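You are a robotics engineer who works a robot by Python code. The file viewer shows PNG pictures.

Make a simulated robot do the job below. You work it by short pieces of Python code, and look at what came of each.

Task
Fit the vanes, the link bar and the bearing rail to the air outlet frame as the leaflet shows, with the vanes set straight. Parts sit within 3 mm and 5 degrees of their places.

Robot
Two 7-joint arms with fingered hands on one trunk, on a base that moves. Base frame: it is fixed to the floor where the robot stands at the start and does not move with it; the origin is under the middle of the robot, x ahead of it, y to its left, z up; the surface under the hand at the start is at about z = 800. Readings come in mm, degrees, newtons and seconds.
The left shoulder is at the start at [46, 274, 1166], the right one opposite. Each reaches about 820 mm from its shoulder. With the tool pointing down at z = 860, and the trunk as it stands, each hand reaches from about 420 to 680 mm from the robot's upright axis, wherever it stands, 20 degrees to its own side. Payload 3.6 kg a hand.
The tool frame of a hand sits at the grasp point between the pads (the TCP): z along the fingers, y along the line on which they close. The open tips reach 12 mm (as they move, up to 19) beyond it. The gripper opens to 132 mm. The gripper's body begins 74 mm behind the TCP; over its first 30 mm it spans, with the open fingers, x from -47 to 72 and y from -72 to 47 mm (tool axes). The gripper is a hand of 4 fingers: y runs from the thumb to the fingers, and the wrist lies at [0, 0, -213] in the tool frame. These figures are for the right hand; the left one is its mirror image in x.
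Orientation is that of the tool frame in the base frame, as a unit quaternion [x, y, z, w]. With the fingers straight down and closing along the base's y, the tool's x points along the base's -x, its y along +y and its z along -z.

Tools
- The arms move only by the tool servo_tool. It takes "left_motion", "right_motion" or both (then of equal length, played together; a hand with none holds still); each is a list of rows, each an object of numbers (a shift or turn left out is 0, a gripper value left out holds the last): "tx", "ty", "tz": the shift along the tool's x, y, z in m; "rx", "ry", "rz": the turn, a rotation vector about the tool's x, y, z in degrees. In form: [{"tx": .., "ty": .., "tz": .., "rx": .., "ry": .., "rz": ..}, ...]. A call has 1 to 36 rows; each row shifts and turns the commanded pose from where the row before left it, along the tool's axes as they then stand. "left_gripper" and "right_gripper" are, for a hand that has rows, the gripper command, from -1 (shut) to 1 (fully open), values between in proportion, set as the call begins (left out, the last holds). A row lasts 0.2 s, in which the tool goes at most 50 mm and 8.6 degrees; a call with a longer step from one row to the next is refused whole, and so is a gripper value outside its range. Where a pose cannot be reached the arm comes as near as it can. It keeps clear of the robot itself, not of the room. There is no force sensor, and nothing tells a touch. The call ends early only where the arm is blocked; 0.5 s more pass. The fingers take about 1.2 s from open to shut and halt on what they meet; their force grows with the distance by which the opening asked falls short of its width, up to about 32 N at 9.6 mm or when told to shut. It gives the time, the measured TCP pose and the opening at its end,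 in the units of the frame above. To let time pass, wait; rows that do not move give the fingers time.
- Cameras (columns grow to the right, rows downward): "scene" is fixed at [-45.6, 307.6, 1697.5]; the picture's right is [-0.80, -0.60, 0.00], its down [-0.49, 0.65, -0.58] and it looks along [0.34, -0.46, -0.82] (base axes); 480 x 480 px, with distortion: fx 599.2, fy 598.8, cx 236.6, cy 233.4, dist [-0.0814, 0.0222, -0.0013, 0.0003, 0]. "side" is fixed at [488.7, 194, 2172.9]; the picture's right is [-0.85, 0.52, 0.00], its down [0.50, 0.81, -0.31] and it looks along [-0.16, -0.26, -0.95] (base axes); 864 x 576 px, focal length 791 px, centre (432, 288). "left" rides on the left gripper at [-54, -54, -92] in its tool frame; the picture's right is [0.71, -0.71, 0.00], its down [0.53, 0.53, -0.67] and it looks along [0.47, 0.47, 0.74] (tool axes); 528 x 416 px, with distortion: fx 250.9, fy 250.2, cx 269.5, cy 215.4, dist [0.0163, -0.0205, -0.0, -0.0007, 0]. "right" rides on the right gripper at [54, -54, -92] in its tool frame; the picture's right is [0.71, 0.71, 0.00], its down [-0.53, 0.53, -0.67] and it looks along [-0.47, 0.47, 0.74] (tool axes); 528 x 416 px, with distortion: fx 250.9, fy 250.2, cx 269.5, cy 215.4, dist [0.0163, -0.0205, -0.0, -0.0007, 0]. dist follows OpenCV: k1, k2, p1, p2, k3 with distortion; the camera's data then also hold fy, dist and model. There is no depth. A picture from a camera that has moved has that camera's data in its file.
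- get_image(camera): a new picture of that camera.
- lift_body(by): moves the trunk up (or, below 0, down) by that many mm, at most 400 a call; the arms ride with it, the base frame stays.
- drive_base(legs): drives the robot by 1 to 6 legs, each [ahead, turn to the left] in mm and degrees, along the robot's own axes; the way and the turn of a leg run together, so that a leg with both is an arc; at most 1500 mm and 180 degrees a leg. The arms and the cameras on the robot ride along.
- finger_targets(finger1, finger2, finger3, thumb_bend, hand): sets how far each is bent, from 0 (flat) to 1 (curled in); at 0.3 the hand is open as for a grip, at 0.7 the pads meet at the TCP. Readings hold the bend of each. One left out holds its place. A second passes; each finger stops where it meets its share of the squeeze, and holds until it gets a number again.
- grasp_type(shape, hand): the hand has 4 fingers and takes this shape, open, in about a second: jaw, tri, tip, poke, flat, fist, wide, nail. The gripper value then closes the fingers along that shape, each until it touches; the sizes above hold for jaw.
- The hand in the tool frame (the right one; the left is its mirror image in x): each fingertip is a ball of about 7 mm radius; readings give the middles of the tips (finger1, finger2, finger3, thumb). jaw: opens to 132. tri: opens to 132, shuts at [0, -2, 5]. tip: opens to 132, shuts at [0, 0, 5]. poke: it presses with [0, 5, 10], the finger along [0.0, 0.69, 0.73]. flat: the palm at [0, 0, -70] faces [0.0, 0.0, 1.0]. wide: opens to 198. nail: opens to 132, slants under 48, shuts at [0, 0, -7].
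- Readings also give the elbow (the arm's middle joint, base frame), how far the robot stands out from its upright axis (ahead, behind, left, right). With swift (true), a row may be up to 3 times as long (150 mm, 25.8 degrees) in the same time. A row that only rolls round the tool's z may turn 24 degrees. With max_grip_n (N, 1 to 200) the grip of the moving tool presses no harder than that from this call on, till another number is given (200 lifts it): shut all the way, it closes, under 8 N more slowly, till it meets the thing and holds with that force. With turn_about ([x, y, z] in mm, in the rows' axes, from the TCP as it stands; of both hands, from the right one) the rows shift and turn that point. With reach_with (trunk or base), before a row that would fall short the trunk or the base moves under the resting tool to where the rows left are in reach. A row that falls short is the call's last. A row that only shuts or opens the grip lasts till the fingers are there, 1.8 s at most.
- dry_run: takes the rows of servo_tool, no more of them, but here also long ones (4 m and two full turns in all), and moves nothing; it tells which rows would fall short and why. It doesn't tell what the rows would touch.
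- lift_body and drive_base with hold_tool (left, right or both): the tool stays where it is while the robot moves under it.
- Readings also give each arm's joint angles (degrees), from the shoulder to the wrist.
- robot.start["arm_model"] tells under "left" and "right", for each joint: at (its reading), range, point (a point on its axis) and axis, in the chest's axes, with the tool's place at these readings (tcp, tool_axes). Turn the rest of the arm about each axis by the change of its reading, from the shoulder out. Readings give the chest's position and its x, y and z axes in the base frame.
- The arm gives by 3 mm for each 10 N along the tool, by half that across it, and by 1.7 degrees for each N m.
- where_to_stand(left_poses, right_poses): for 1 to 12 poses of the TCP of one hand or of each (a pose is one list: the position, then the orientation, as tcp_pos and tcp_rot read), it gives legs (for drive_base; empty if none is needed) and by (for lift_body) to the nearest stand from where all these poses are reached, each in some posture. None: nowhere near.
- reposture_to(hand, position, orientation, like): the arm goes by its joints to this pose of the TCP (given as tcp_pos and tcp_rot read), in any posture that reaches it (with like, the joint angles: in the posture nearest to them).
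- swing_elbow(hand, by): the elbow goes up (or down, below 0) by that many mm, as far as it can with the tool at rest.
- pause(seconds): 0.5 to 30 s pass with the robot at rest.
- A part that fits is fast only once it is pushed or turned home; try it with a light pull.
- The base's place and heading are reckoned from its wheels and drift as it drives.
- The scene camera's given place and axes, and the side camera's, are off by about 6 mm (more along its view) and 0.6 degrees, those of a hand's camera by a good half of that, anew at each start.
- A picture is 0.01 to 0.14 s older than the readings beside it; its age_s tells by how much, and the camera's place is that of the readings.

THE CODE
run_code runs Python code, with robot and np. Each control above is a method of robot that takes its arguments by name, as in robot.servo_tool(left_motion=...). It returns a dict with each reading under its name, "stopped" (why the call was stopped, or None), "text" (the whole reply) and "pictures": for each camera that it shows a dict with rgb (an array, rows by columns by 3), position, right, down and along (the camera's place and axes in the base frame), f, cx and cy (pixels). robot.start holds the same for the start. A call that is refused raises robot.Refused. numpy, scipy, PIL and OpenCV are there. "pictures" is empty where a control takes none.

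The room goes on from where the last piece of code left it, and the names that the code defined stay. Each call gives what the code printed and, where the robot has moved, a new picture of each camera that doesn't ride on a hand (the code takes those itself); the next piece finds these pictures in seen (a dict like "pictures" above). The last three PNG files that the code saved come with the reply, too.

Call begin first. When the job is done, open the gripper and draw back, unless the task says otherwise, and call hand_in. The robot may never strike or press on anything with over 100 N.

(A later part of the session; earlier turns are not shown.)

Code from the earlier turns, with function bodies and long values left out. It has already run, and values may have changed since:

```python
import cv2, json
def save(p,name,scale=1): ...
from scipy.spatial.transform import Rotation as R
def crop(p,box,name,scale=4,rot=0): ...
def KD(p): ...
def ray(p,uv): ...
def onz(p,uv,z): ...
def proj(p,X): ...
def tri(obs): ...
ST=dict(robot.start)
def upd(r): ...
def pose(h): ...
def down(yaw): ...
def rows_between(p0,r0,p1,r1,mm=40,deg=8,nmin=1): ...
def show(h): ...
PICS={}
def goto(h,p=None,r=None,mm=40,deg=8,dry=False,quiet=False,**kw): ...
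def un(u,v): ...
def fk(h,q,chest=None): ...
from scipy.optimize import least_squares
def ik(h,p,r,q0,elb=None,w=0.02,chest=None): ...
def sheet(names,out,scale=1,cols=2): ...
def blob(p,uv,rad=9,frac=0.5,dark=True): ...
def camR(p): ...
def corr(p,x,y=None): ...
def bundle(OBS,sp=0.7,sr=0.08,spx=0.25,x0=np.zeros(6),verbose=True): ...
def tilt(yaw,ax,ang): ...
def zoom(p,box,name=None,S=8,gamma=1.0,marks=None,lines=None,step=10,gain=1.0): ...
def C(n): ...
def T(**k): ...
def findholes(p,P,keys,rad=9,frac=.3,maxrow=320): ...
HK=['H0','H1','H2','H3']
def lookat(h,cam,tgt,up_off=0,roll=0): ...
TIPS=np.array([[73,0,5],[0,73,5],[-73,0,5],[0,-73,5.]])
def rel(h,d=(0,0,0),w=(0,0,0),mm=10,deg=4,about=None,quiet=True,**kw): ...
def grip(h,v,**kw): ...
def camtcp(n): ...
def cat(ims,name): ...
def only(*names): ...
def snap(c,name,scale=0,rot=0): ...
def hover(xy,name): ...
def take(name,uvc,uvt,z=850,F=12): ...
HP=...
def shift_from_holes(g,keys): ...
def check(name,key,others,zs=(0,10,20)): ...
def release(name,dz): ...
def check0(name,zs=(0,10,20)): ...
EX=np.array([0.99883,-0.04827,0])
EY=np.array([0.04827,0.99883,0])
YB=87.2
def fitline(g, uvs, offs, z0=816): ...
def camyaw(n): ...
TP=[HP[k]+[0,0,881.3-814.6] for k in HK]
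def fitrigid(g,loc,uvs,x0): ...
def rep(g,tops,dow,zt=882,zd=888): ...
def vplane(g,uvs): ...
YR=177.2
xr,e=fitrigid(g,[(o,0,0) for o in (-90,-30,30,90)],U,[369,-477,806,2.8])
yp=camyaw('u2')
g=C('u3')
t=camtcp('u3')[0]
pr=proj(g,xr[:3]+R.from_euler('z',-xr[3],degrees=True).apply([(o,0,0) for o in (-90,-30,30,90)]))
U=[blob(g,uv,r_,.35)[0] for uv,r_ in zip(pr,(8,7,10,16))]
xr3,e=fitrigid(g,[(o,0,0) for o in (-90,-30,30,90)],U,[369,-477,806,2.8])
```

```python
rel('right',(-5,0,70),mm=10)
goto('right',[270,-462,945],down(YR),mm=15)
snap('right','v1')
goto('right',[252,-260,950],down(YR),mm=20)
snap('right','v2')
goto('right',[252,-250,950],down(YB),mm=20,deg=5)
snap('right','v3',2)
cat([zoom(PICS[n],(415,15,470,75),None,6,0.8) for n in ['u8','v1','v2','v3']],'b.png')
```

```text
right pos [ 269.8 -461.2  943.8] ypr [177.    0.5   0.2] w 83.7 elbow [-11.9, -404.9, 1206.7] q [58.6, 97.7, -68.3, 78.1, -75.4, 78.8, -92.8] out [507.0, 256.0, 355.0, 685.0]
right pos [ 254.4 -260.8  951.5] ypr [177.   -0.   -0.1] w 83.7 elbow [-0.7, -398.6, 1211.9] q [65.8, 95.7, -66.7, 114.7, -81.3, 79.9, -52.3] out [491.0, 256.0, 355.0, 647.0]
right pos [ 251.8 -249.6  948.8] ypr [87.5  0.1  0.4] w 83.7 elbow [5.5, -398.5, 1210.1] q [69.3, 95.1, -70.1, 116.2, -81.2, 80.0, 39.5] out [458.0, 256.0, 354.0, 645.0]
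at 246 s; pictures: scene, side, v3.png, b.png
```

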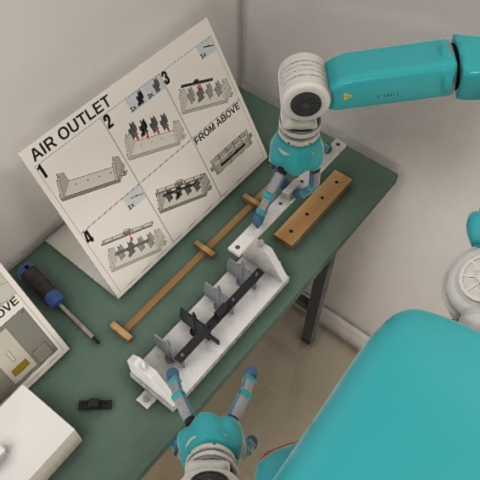

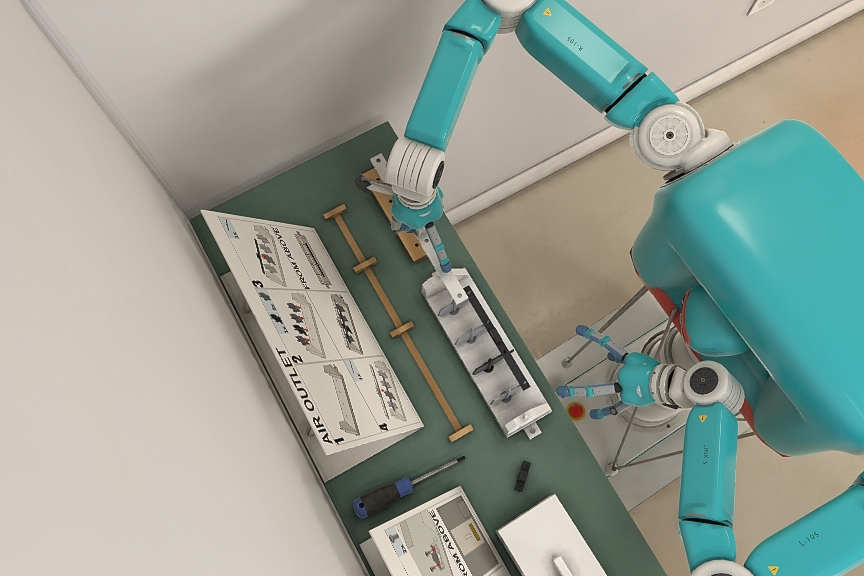

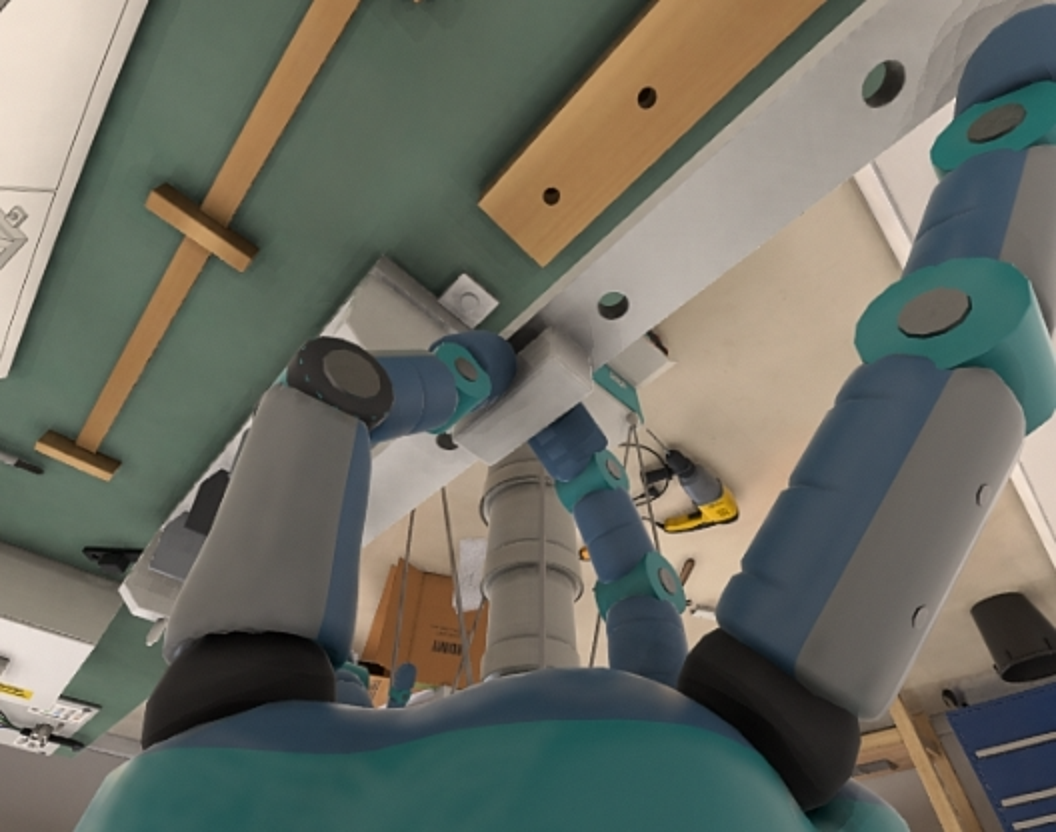

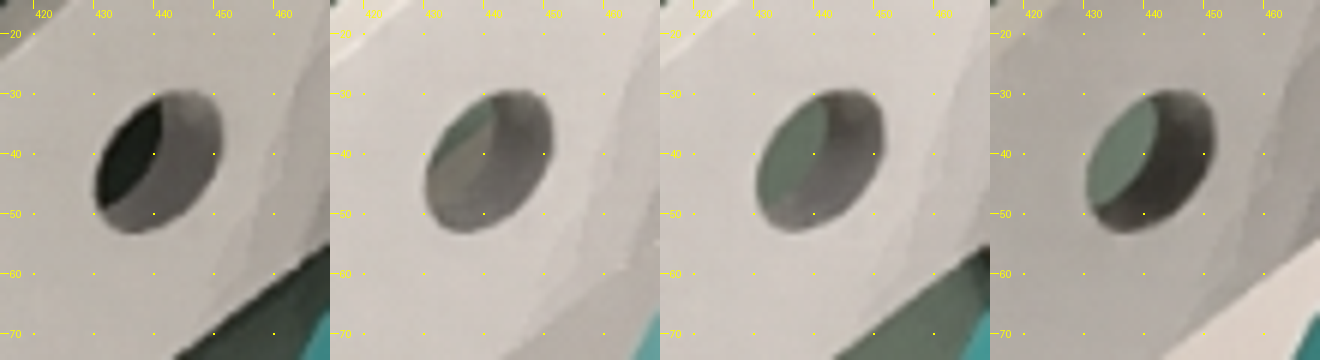

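```python
g=C('u7'); RUV=[(222.6,219.3),(305.7,152.2),(441,41.4)]
xr7,e=fitrigid(g,[(o,0,0) for o in (-30,30,90)],RUV,[369,-477,806,2.8]); print(xr7,e,xr7[:3]-camtcp('u7')[0],camyaw('u7'))
RC=camR(g); RLOC={o:RC.inv().apply(xr7[:3]+R.from_euler('z',-xr7[3],degrees=True).apply([o,0,0])-g['position']) for o in (-140,-90,-30,0,30,90,140)}
def railpts(g): return {o:g['position']+camR(g).apply(v) for o,v in RLOC.items()}
p,r=lookat('left',(85,255,935),(262,45,880),8); print(p,(p+r.apply(TIPS)).round().tolist())
if goto('left',p,r,dry=True): goto('left',p,r,mm=15)
goto('right',[243,-30,945],down(YB),mm=20,quiet=True)
goto('right',[243,-30,913],down(YB),mm=8)
snap('right','w1',2); snap('left','w1L',2,180); g=C('w1'); print(camyaw('w1'))
for o,v in railpts(g).items(): print(o,v)
```

```text
[ 369.27 -475.9   808.3     3.36] [-0.05  0.37  0.09 -0.45 -0.04  0.12] [  0.11   2.15 -11.18] [177.46   0.48   0.13]
[161.7  164.01 923.43] [[227.0, 167.0, 956.0], [148.0, 100.0, 956.0], [101.0, 156.0, 884.0], [180.0, 223.0, 884.0]]
every row is in reach
left pos [161.8 165.1 923.4] ypr [-175.6   29.8   35.1] w 131.9 elbow [220.8, 518.2, 1137.5] q [85.1, 33.8, -91.8, 143.9, 26.9, -73.9, 44.3] out [459.0, 256.0, 419.0, 645.0]
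right pos [242.2 -28.3 911.1] ypr [87.1  0.2 -0.2] w 83.7 elbow [157.8, -303.1, 1158.9] q [76.1, 60.4, -73.0, 123.2, -93.0, 84.6, 81.5] out [450.0, 254.0, 419.0, 543.0]
[87.23  0.27 -0.02]
-140 [254.94 111.21 901.26]
-90 [251.82  61.31 901.08]
-30 [248.08   1.42 900.87]
0 [246.21 -28.52 900.76]
30 [244.33 -58.46 900.65]
90 [ 240.59 -118.34  900.43]
140 [ 237.47 -168.24  900.25]
at 252 s; pictures: scene, side, w1.png, w1L.png
```

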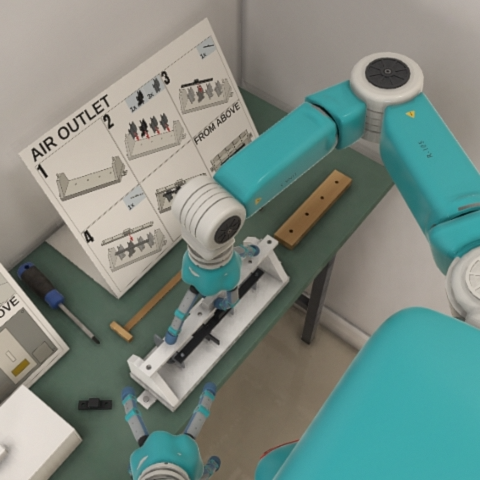

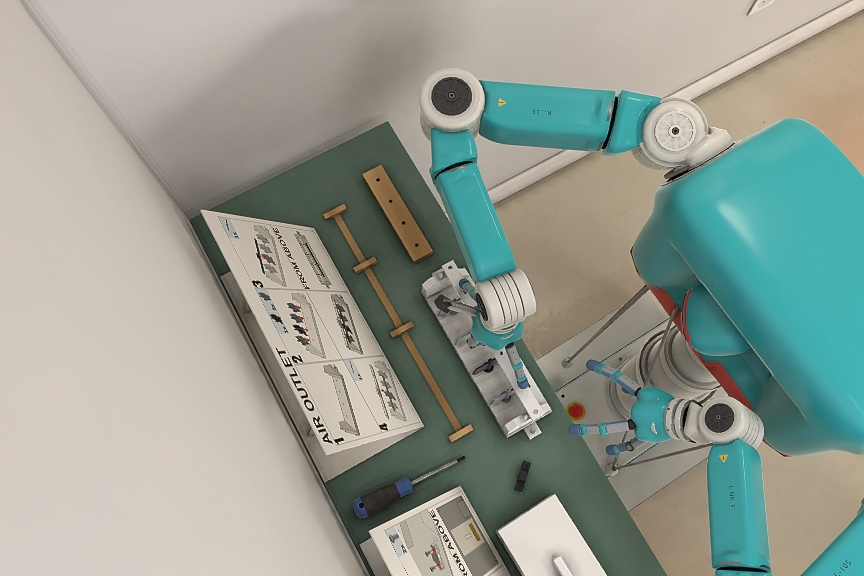

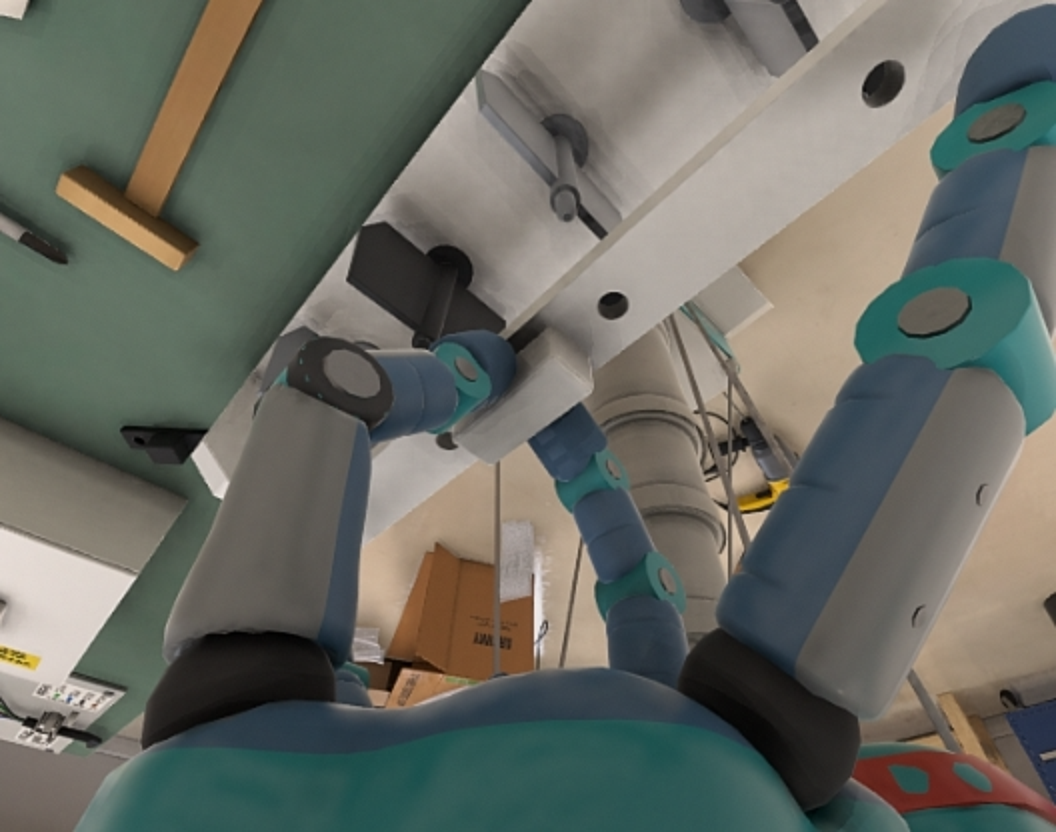

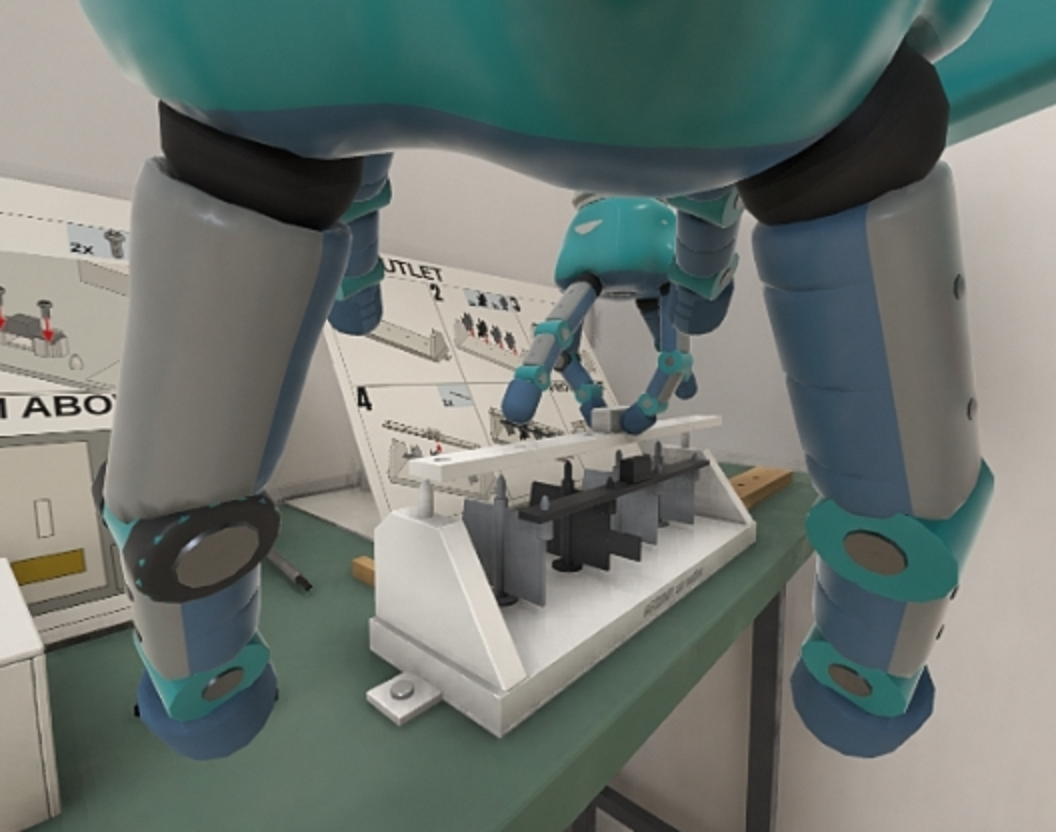

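```python
def edgepts(p,a,b,n=20,hw=4):
    gimg=p['rgb'].astype(np.float32).mean(2); a=np.array(a,float); b=np.array(b,float); d=(b-a)/np.linalg.norm(b-a); nr=np.array([-d[1],d[0]]); out=[]
    s=np.arange(-hw,hw+.01,.1)
    for f in np.linspace(0,1,n):
        c=a+(b-a)*f; prof=0
        for k in (-1.5,-.5,.5,1.5):
            P=c+k*d+s[:,None]*nr
            prof=prof+cv2.remap(gimg,P[:,0][None].astype(np.float32),P[:,1][None].astype(np.float32),cv2.INTER_CUBIC)[0]
        gr=np.abs(np.gradient(cv2.GaussianBlur(prof[None],(0,0),5)[0])); i=gr.argmax(); w=gr*(np.abs(s-s[i])<1.2)
        out.append(c+nr*(w@s/w.sum()))
    return np.array(out)
g7=C('u7')
E=np.vstack([edgepts(g7,(184,271),(234,234),8,3),edgepts(g7,(302,181),(470,56),20,3)])
for z in (807.3,808.3):
    W=np.array([onz(g7,uv,z) for uv in E]); k=np.polyfit(W[:,0],W[:,1],1); print('edge heading',-np.degrees(np.arctan(k[0])),np.std(W[:,1]-np.polyval(k,W[:,0])),np.polyval(k,369.3))
g4=C('u4'); 
zoom(g7,(170,20,480,280),'a.png',4,0.8,marks=E)
g=C('w1'); zoom(g,(200,50,340,230),'b.png',6,0.7,marks=proj(g,TP))
zoom(PICS['w1L'],(160,130,335,215),None,8,1.0).rotate(180).save('c.png')
```

```text
edge heading 3.177562771038161 0.02542298673710833 -487.9753668684015
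edge heading 3.1775627710381915 0.0251820014861094 -487.37857089535686
at 252 s; pictures: a.png, b.png, c.png
```

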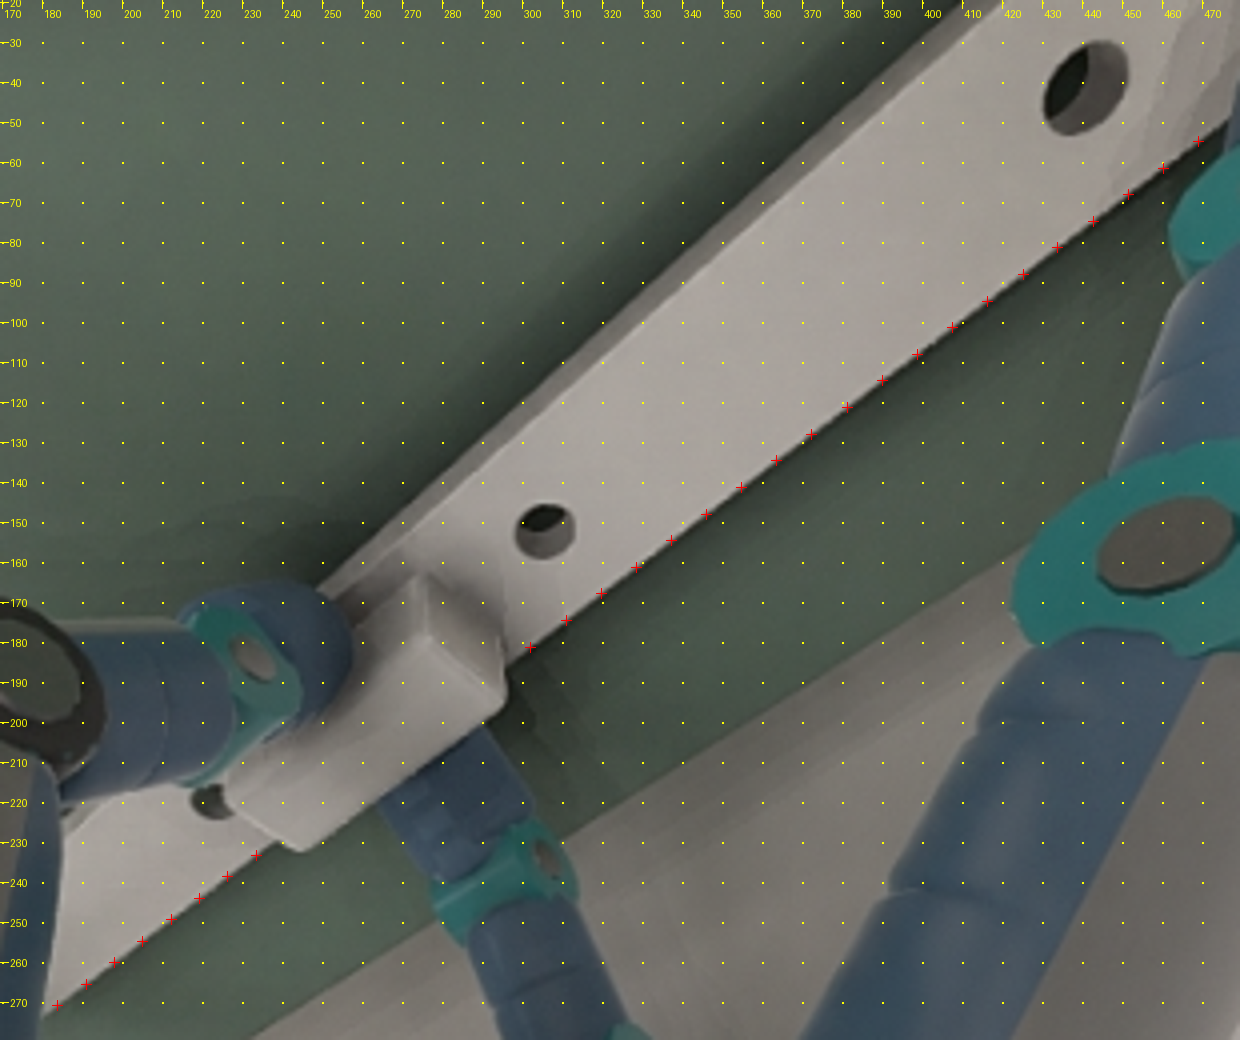

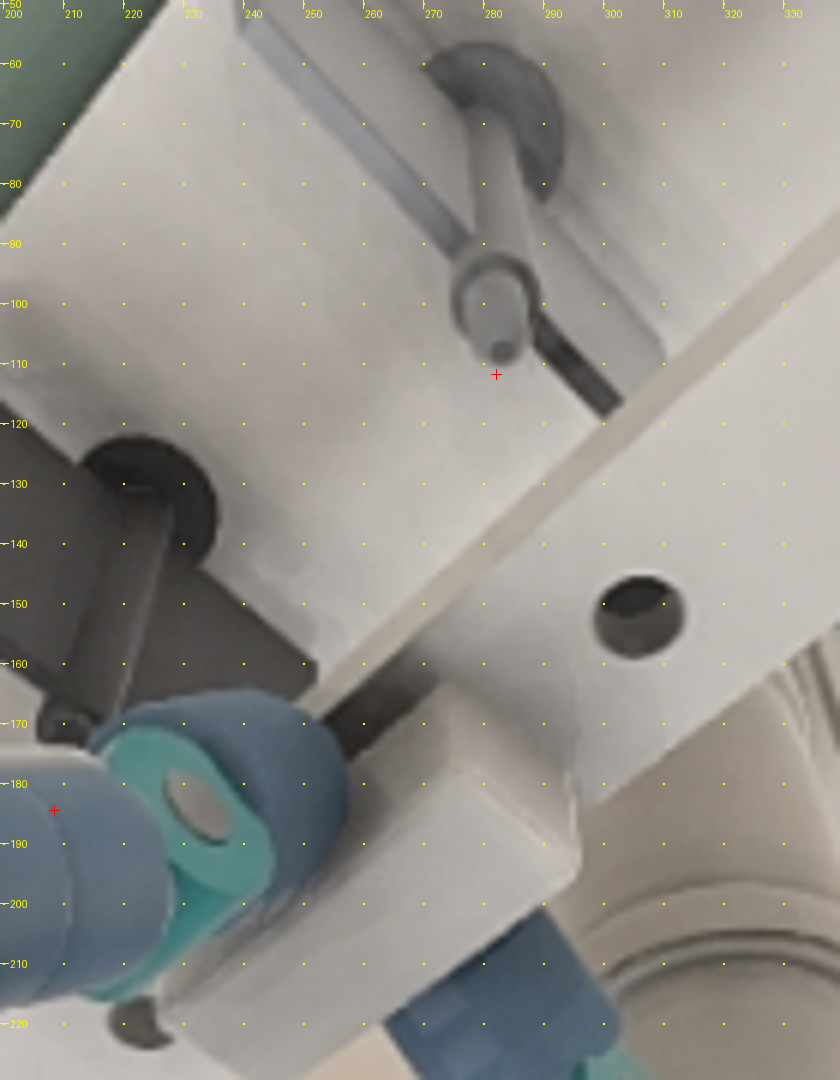

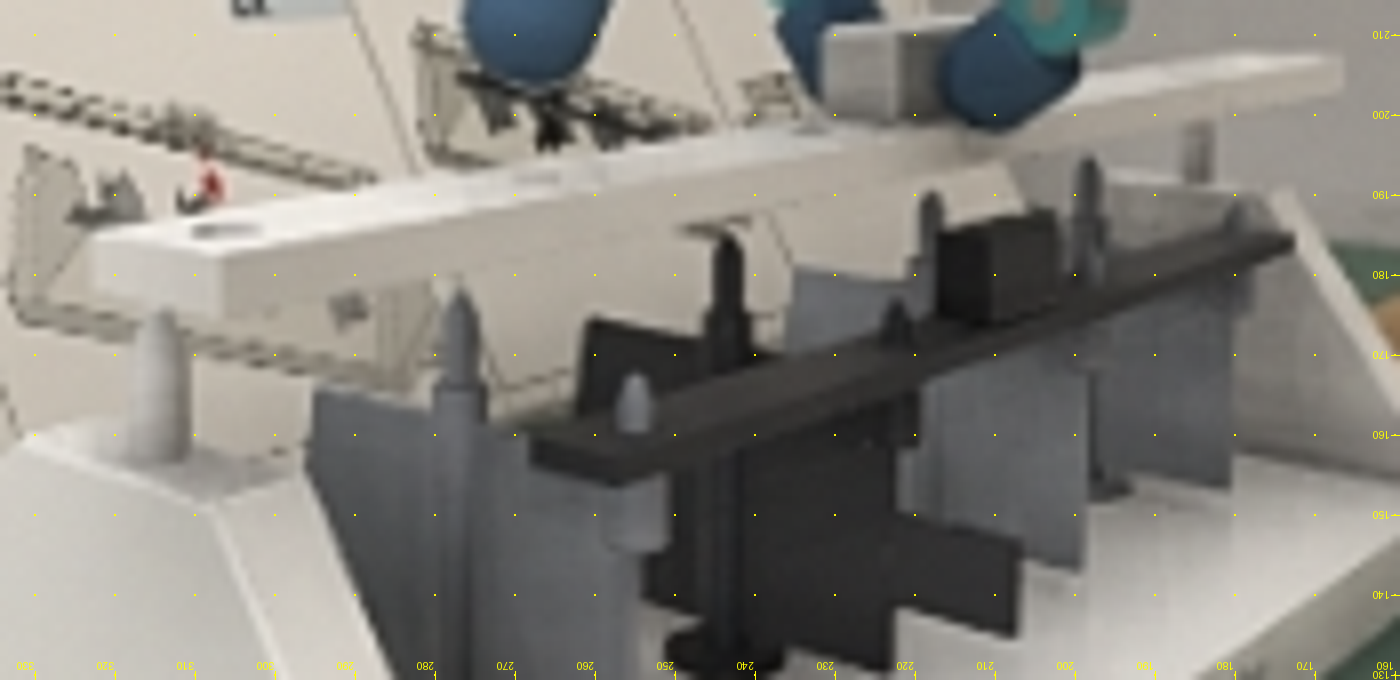

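```python
def f(x): return (proj(g7,x[:3]+R.from_euler('z',-3.18,degrees=True).apply([(o,0,0) for o in (-30,30,90)]))-np.array([(223.2,219.3),(305.5,152.2),(441,41.4)])).ravel()
s_=least_squares(f,xr7[:3]); print(s_.x,s_.fun)
RLOC={o:RC.inv().apply(s_.x+R.from_euler('z',-3.18,degrees=True).apply([o,0,0])-g7['position']) for o in (-140,-90,-30,0,30,90,140)}
def railrep(n,uvT2=None):
    g=C(n); rp=railpts(g); d=rp[-140]-rp[140]
    print('rail heading',np.degrees(np.arctan2(d[0],d[1])).round(2),'dz L-R',d[2].round(2),'centre',rp[0],'h30',rp[30],'L',rp[-140],'R',rp[140])
    a,b=proj(g,[HP['H3']+31.5*EX+[0,10,0],HP['H1']+31.5*EX+[0,-5,0]])
    return g,rp
g,rp=railrep('w1')
E=edgepts(g,(262,4),(186,104),14,4); W=np.array([onz(g,uv,814.6) for uv in E]); k=np.polyfit(W[:,1],W[:,0],1); print('frame heading',np.degrees(np.arctan(k[0])),np.std(W[:,0]-np.polyval(k,W[:,1])),np.polyval(k,-60))
for z in (881,882,883): print(z,onz(g,(283.2,107.8),z))
gl=PICS['w1L']
def pnp(p,X,uvs,sp=3.,sr=.4):
    def f(y): return np.concatenate([((proj(corr(p,np.zeros(6),y),X)-np.array(uvs))/.4).ravel(),y[:3]/sp,y[3:]/sr])
    s=least_squares(f,np.zeros(6)); print('pnp',s.x,(s.fun[:-6]*.4).round(1)); return corr(p,np.zeros(6),s.x)
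CEN=np.mean([HP[k] for k in HK],0)
def FP(a,b,z): return np.array([CEN[0],CEN[1],z])+a*EX+b*EY
XL=[FP(0,140,888.5),FP(0,90,882),FP(0,30,882),FP(0,-30,882),FP(0,-90,882)]
gl2=pnp(gl,XL,[(314,175.5),(277,178.3),(243.2,185),(217.9,190.3),(198.2,194.8)])
o_,v_=ray(gl2,(306,185.6)); print('left hole on z',[onz(gl2,(306,185.6),z) for z in (900,901,902)])
print(proj(gl2,[rp[-140],rp[-90],rp[-30],rp[140]]))
```

```text
[ 369.25 -476.14  808.18] [-0.16  0.52  0.46 -0.37 -0.26 -0.03]
rail heading 3.4 dz L-R 1.01 centre [245.97 -28.51 900.63] h30 [244.19 -58.45 900.53] L [254.28 111.25 901.14] R [ 237.66 -168.26  900.13]
frame heading 2.6913952255736446 0.0341166125099119 293.5240137916547
881 [260.25 -61.3  881.  ]
882 [260.52 -61.51 882.  ]
883 [260.79 -61.72 883.  ]
pnp [ 0.55  3.9   4.03  0.22 -0.21 -0.06] [ 0.3  0.7 -0.3 -0.8 -0.  -0.1  0.   0.2 -0.   0. ]
left hole on z [array([250.11, 115.28, 900.  ]), array([245.85, 119.09, 901.  ]), array([241.59, 122.9 , 902.  ])]
[[305.77 188.01]
 [267.48 193.75]
 [233.68 198.81]
 [175.33 207.51]]
at 252 s; pictures: none, as the robot has not moved
```

```python
rel('right',(16.8,-4.2,0),w=(-0.15,0,0.71),about=rp[30]-camtcp('w1')[0]+pose('right')[0],mm=5)
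rel('right',(0,0,-2),mm=2)
def railcheck(n):
    snap('right',n); snap('left',n+'L'); g,rp=railrep(n); print(camyaw(n),camtcp(n)[0])
    a,b=proj(g,[FP(34,-85,814.6),FP(34,25,814.6)])
    E=edgepts(g,a,b,14,5); W=np.array([onz(g,uv,814.6) for uv in E]); k=np.polyfit(W[:,1],W[:,0],1); print('frame heading',np.degrees(np.arctan(k[0])),np.std(W[:,0]-np.polyval(k,W[:,1])),np.polyval(k,-60))
    zoom(g,(200,0,470,240),'b.png',5,0.7,marks=E)
    zoom(PICS[n+'L'],(160,130,335,215),None,8,1.0).rotate(180).save('c.png')
    return g,rp
g,rp=railcheck('w2')
```

```text
rail heading 2.89 dz L-R 1.19 centre [261.86 -32.58 899.08] h30 [260.34 -62.54 898.95] L [268.91 107.24 899.67] R [ 254.8  -172.4   898.48]
[87.75  0.24 -0.01] [259.91 -32.53 910.37]
code69:10: RuntimeWarning: invalid value encountered in scalar divide
  out.append(c+nr*(w@s/w.sum()))
Traceback (most recent call last):
  File "code71", line 10, in <module>
    g,rp=railcheck('w2')
         ~~~~~~~~~^^^^^^
  File "code71", line 6, in railcheck
    E=edgepts(g,a,b,14,5); W=np.array([onz(g,uv,814.6) for uv in E]); k=np.polyfit(W[:,1],W[:,0],1); print('frame heading',np.degrees(np.arctan(k[0])),np.std(W[:,0]-np.polyval(k,W[:,1])),np.polyval(k,-60))
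                                                                        ~~~~~~~~~~^^^^^^^^^^^^^^^^^
numpy.linalg.LinAlgError: SVD did not converge in Linear Least Squares
at 254 s; pictures: scene, side
```

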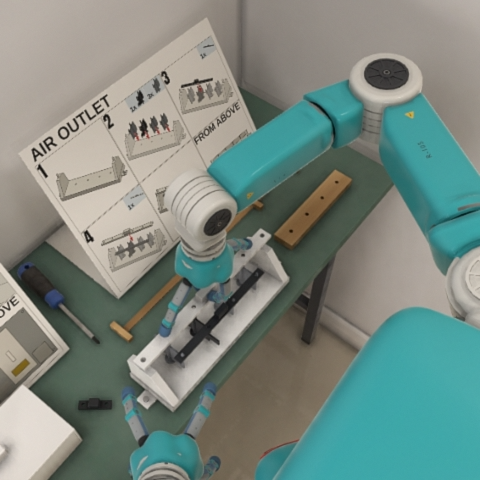

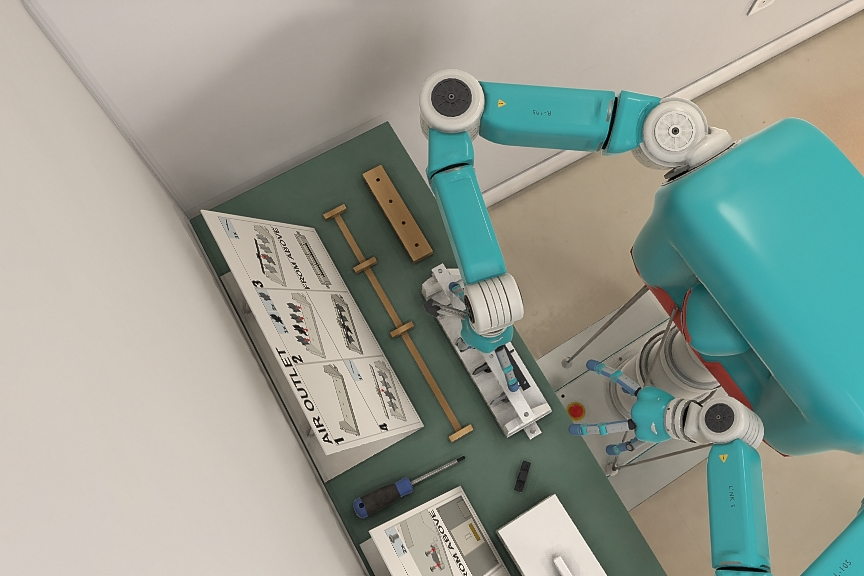

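```python
def railview(n):
    g,rp=railrep(n)
    a,b=proj(g,[FP(34,-68,814.6),FP(34,5,814.6)])
    E=edgepts(g,a,b,14,5); W=np.array([onz(g,uv,814.6) for uv in E]); k=np.polyfit(W[:,1],W[:,0],1); print('frame heading',np.degrees(np.arctan(k[0])),np.std(W[:,0]-np.polyval(k,W[:,1])),np.polyval(k,-60))
    zoom(g,(200,0,470,240),'b.png',5,0.7,marks=E)
    zoom(PICS[n+'L'],(160,130,335,215),None,8,1.0).rotate(180).save('c.png')
    return g,rp
g,rp=railview('w2')
```

```text
rail heading 2.89 dz L-R 1.19 centre [261.86 -32.58 899.08] h30 [260.34 -62.54 898.95] L [268.91 107.24 899.67] R [ 254.8  -172.4   898.48]
frame heading 2.4726908114811423 0.32096861031575097 293.26642238583463
at 254 s; pictures: b.png, c.png
```

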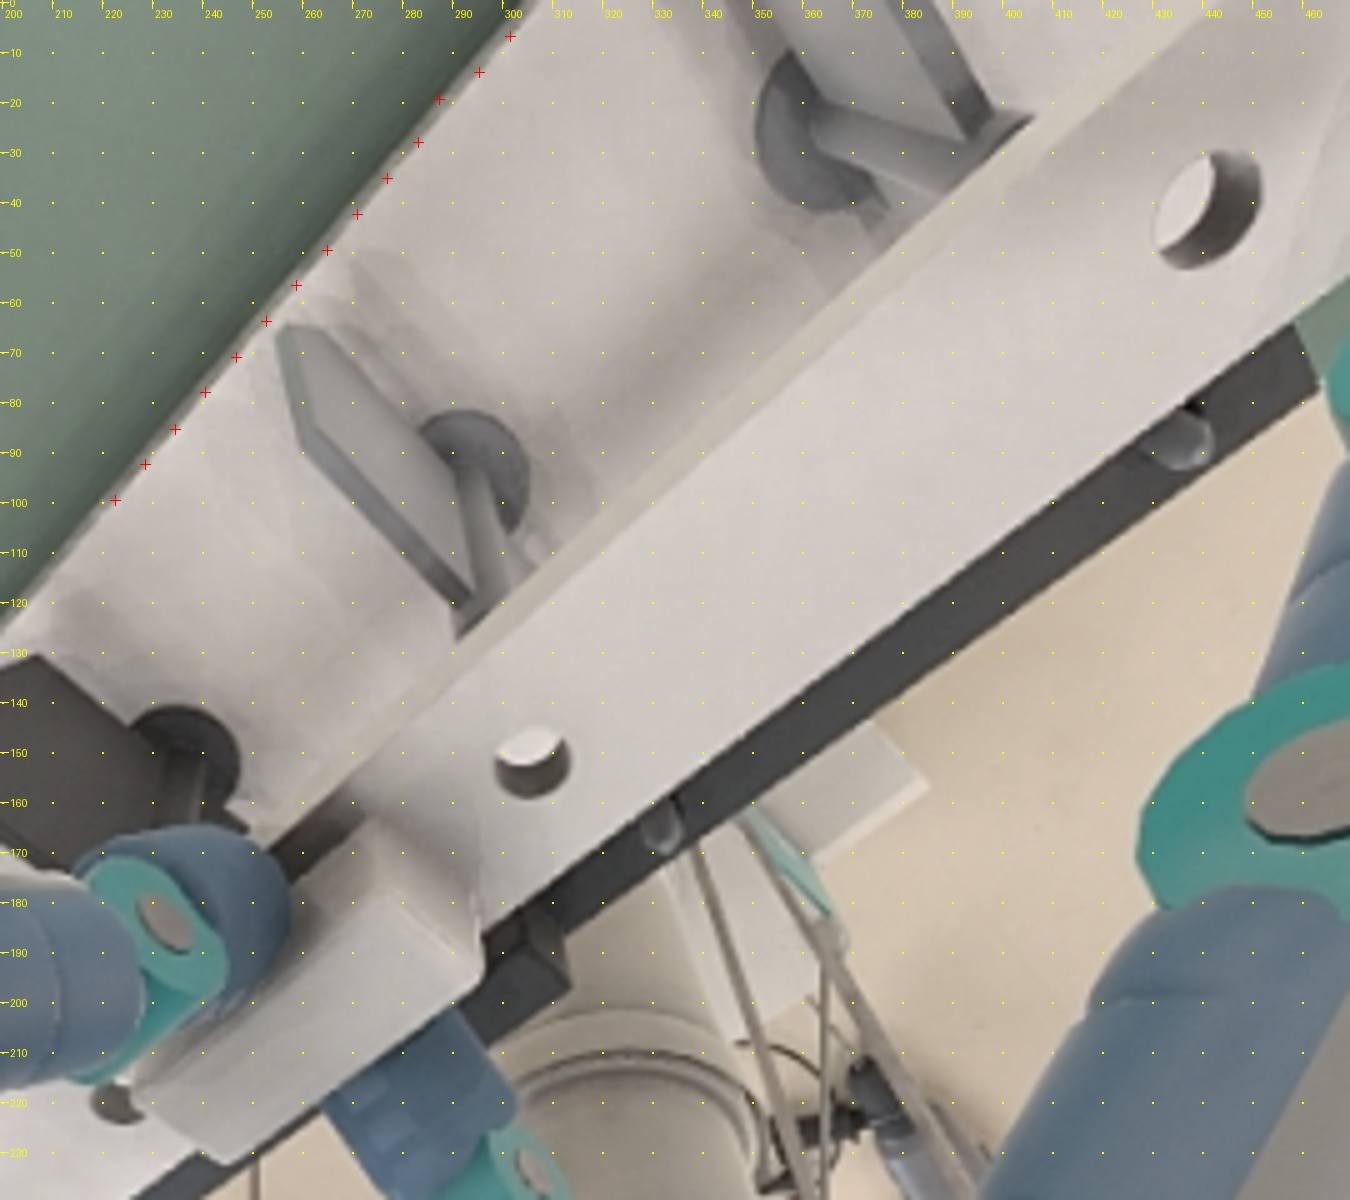

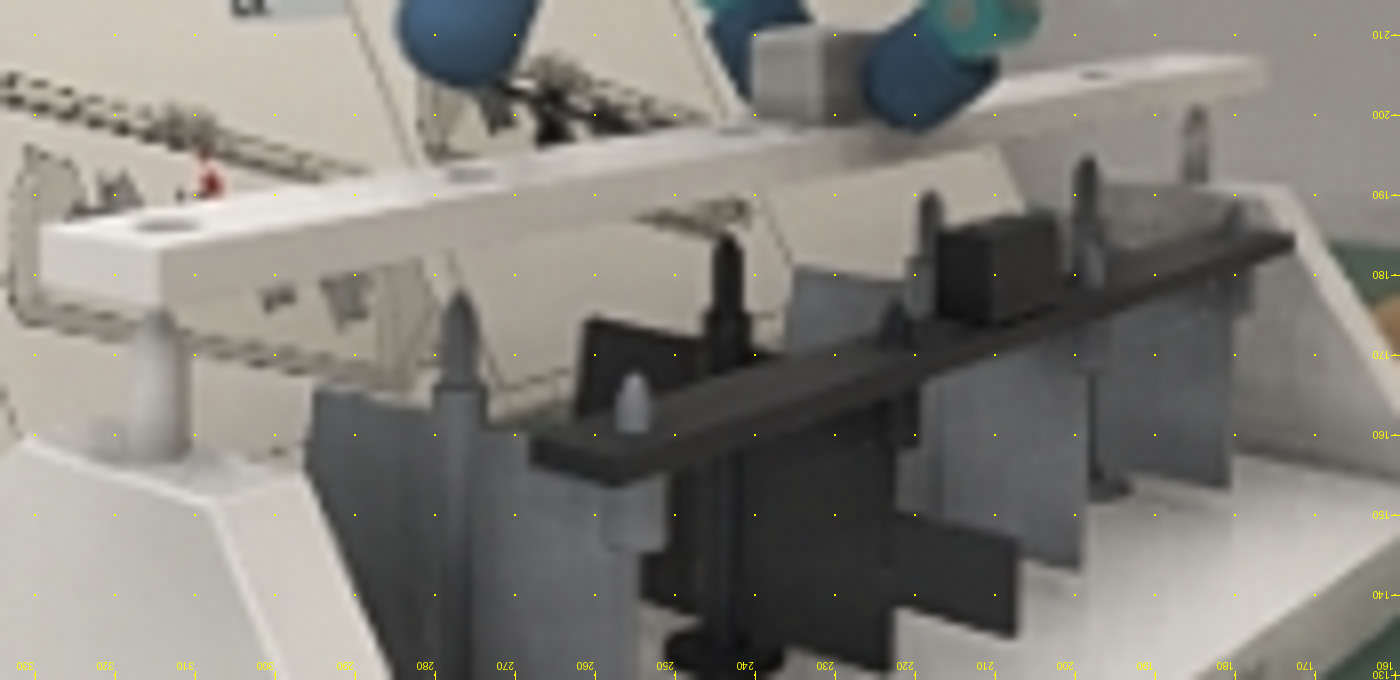

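```python
rel('right',(0.5,0.7,-1.5),w=(0,0,0.1),mm=2)
rel('right',(0,0,-7),mm=1.5)
snap('right','w3'); snap('left','w3L'); g,rp=railview('w3')
```

```text
rail heading 2.95 dz L-R 0.34 centre [261.94 -31.43 889.95] h30 [260.4  -61.39 889.91] L [269.15 108.39 890.11] R [ 254.73 -171.24  889.78]
frame heading 2.7539992424701945 0.37015626596361867 292.2898895261999
at 255 s; pictures: scene, side, b.png, c.png
```

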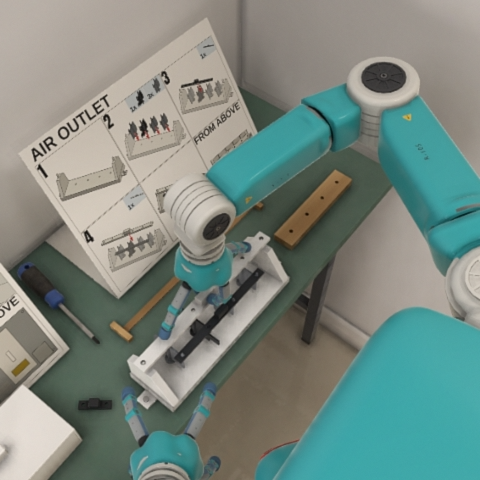

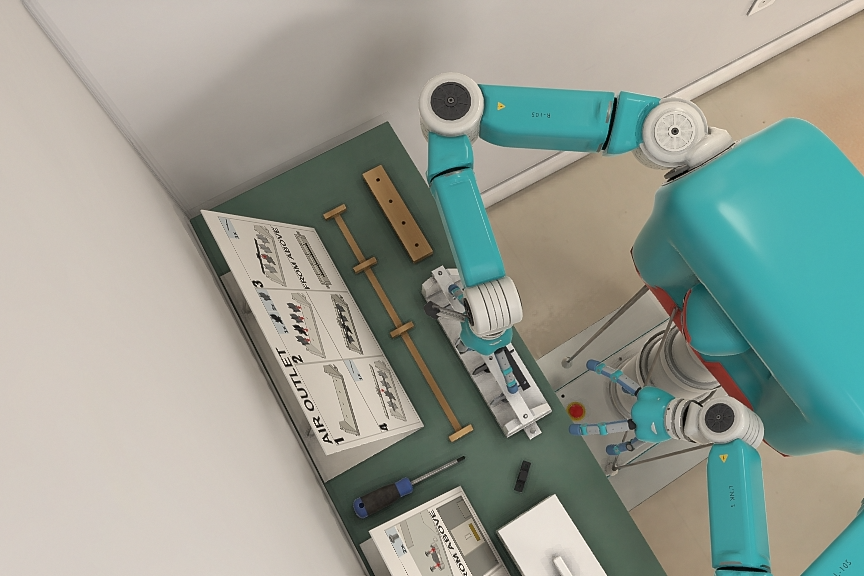

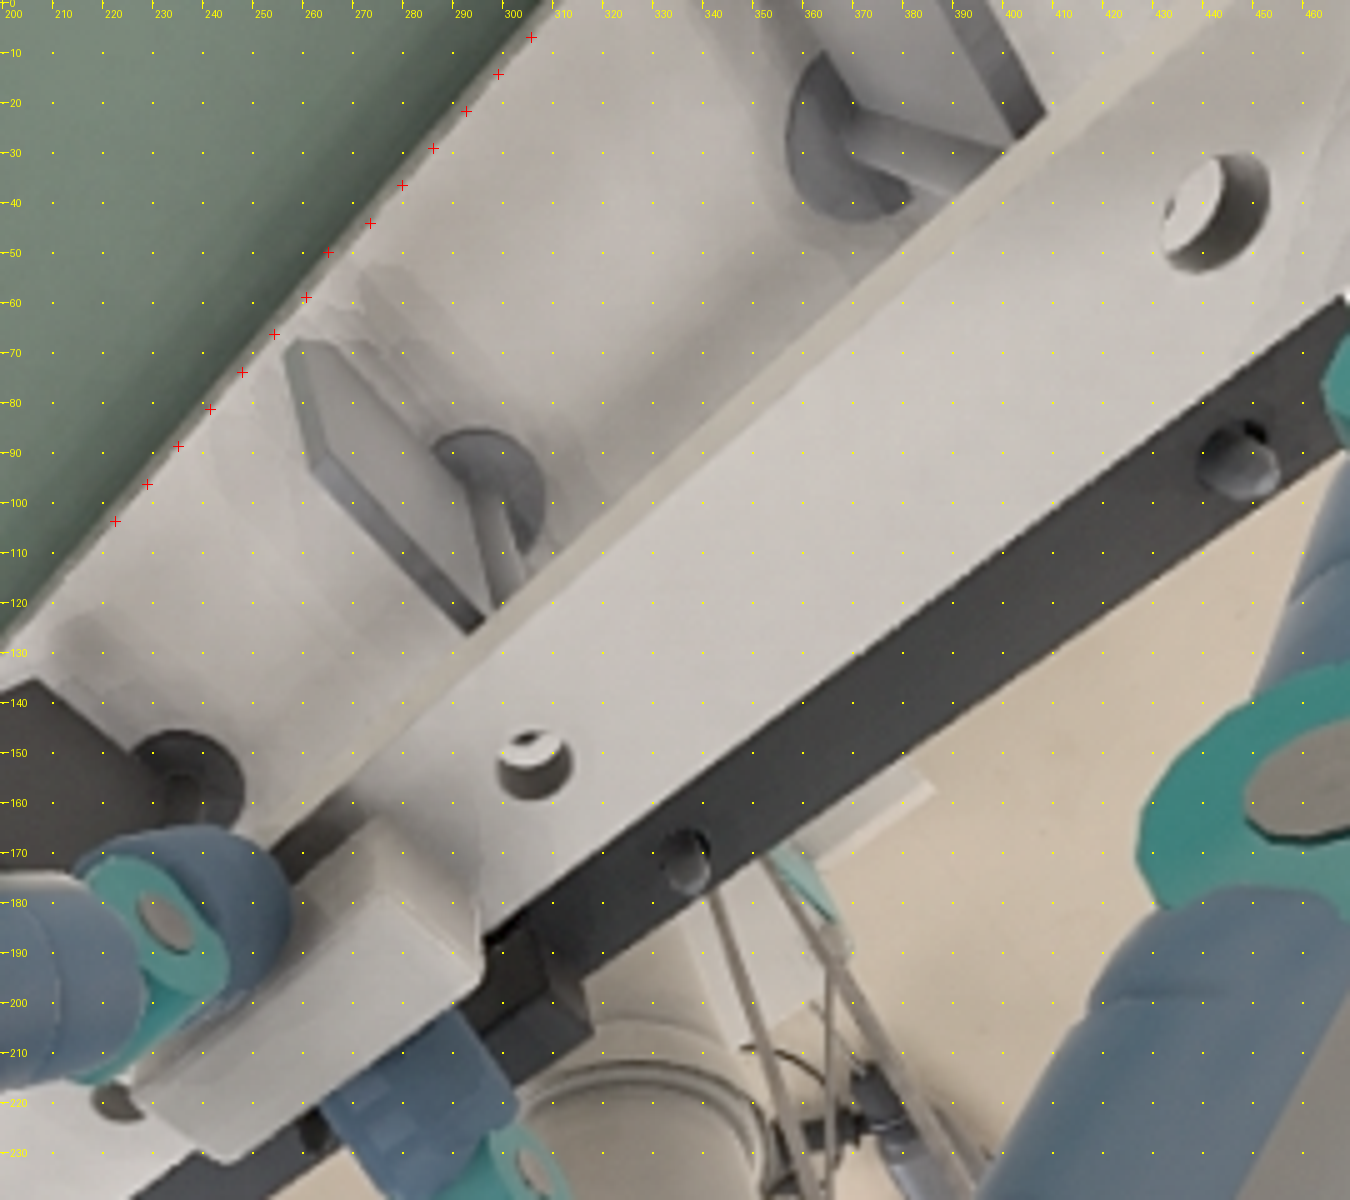

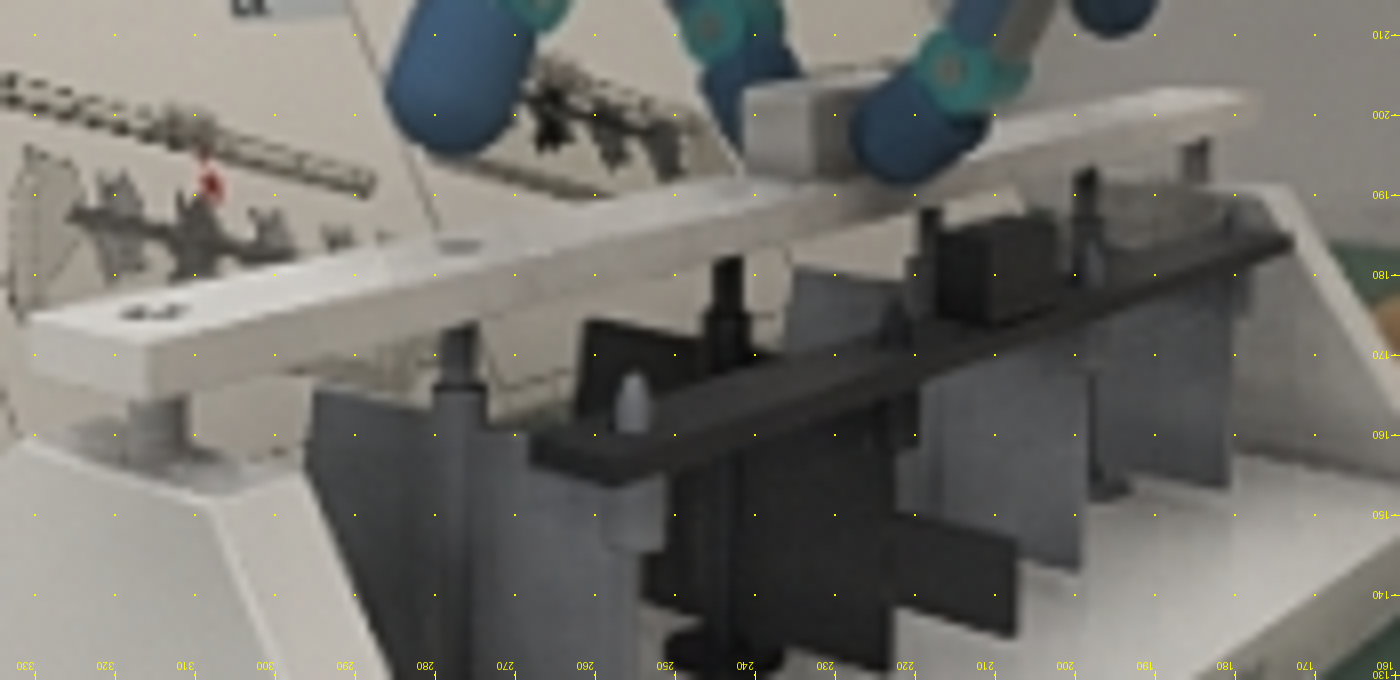

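```python
rel('right',(-0.4,-0.2,-1),mm=1)
rel('right',(0,0,-5),mm=1)
snap('right','w4'); snap('left','w4L'); g,rp=railview('w4')
```

```text
rail heading 2.92 dz L-R 0.77 centre [262.57 -32.1  883.85] h30 [261.04 -62.06 883.77] L [269.71 107.72 884.24] R [ 255.43 -171.91  883.47]
frame heading 2.7057665587128494 0.04085679112903908 293.34960454955774
at 257 s; pictures: scene, side, b.png, c.png
```

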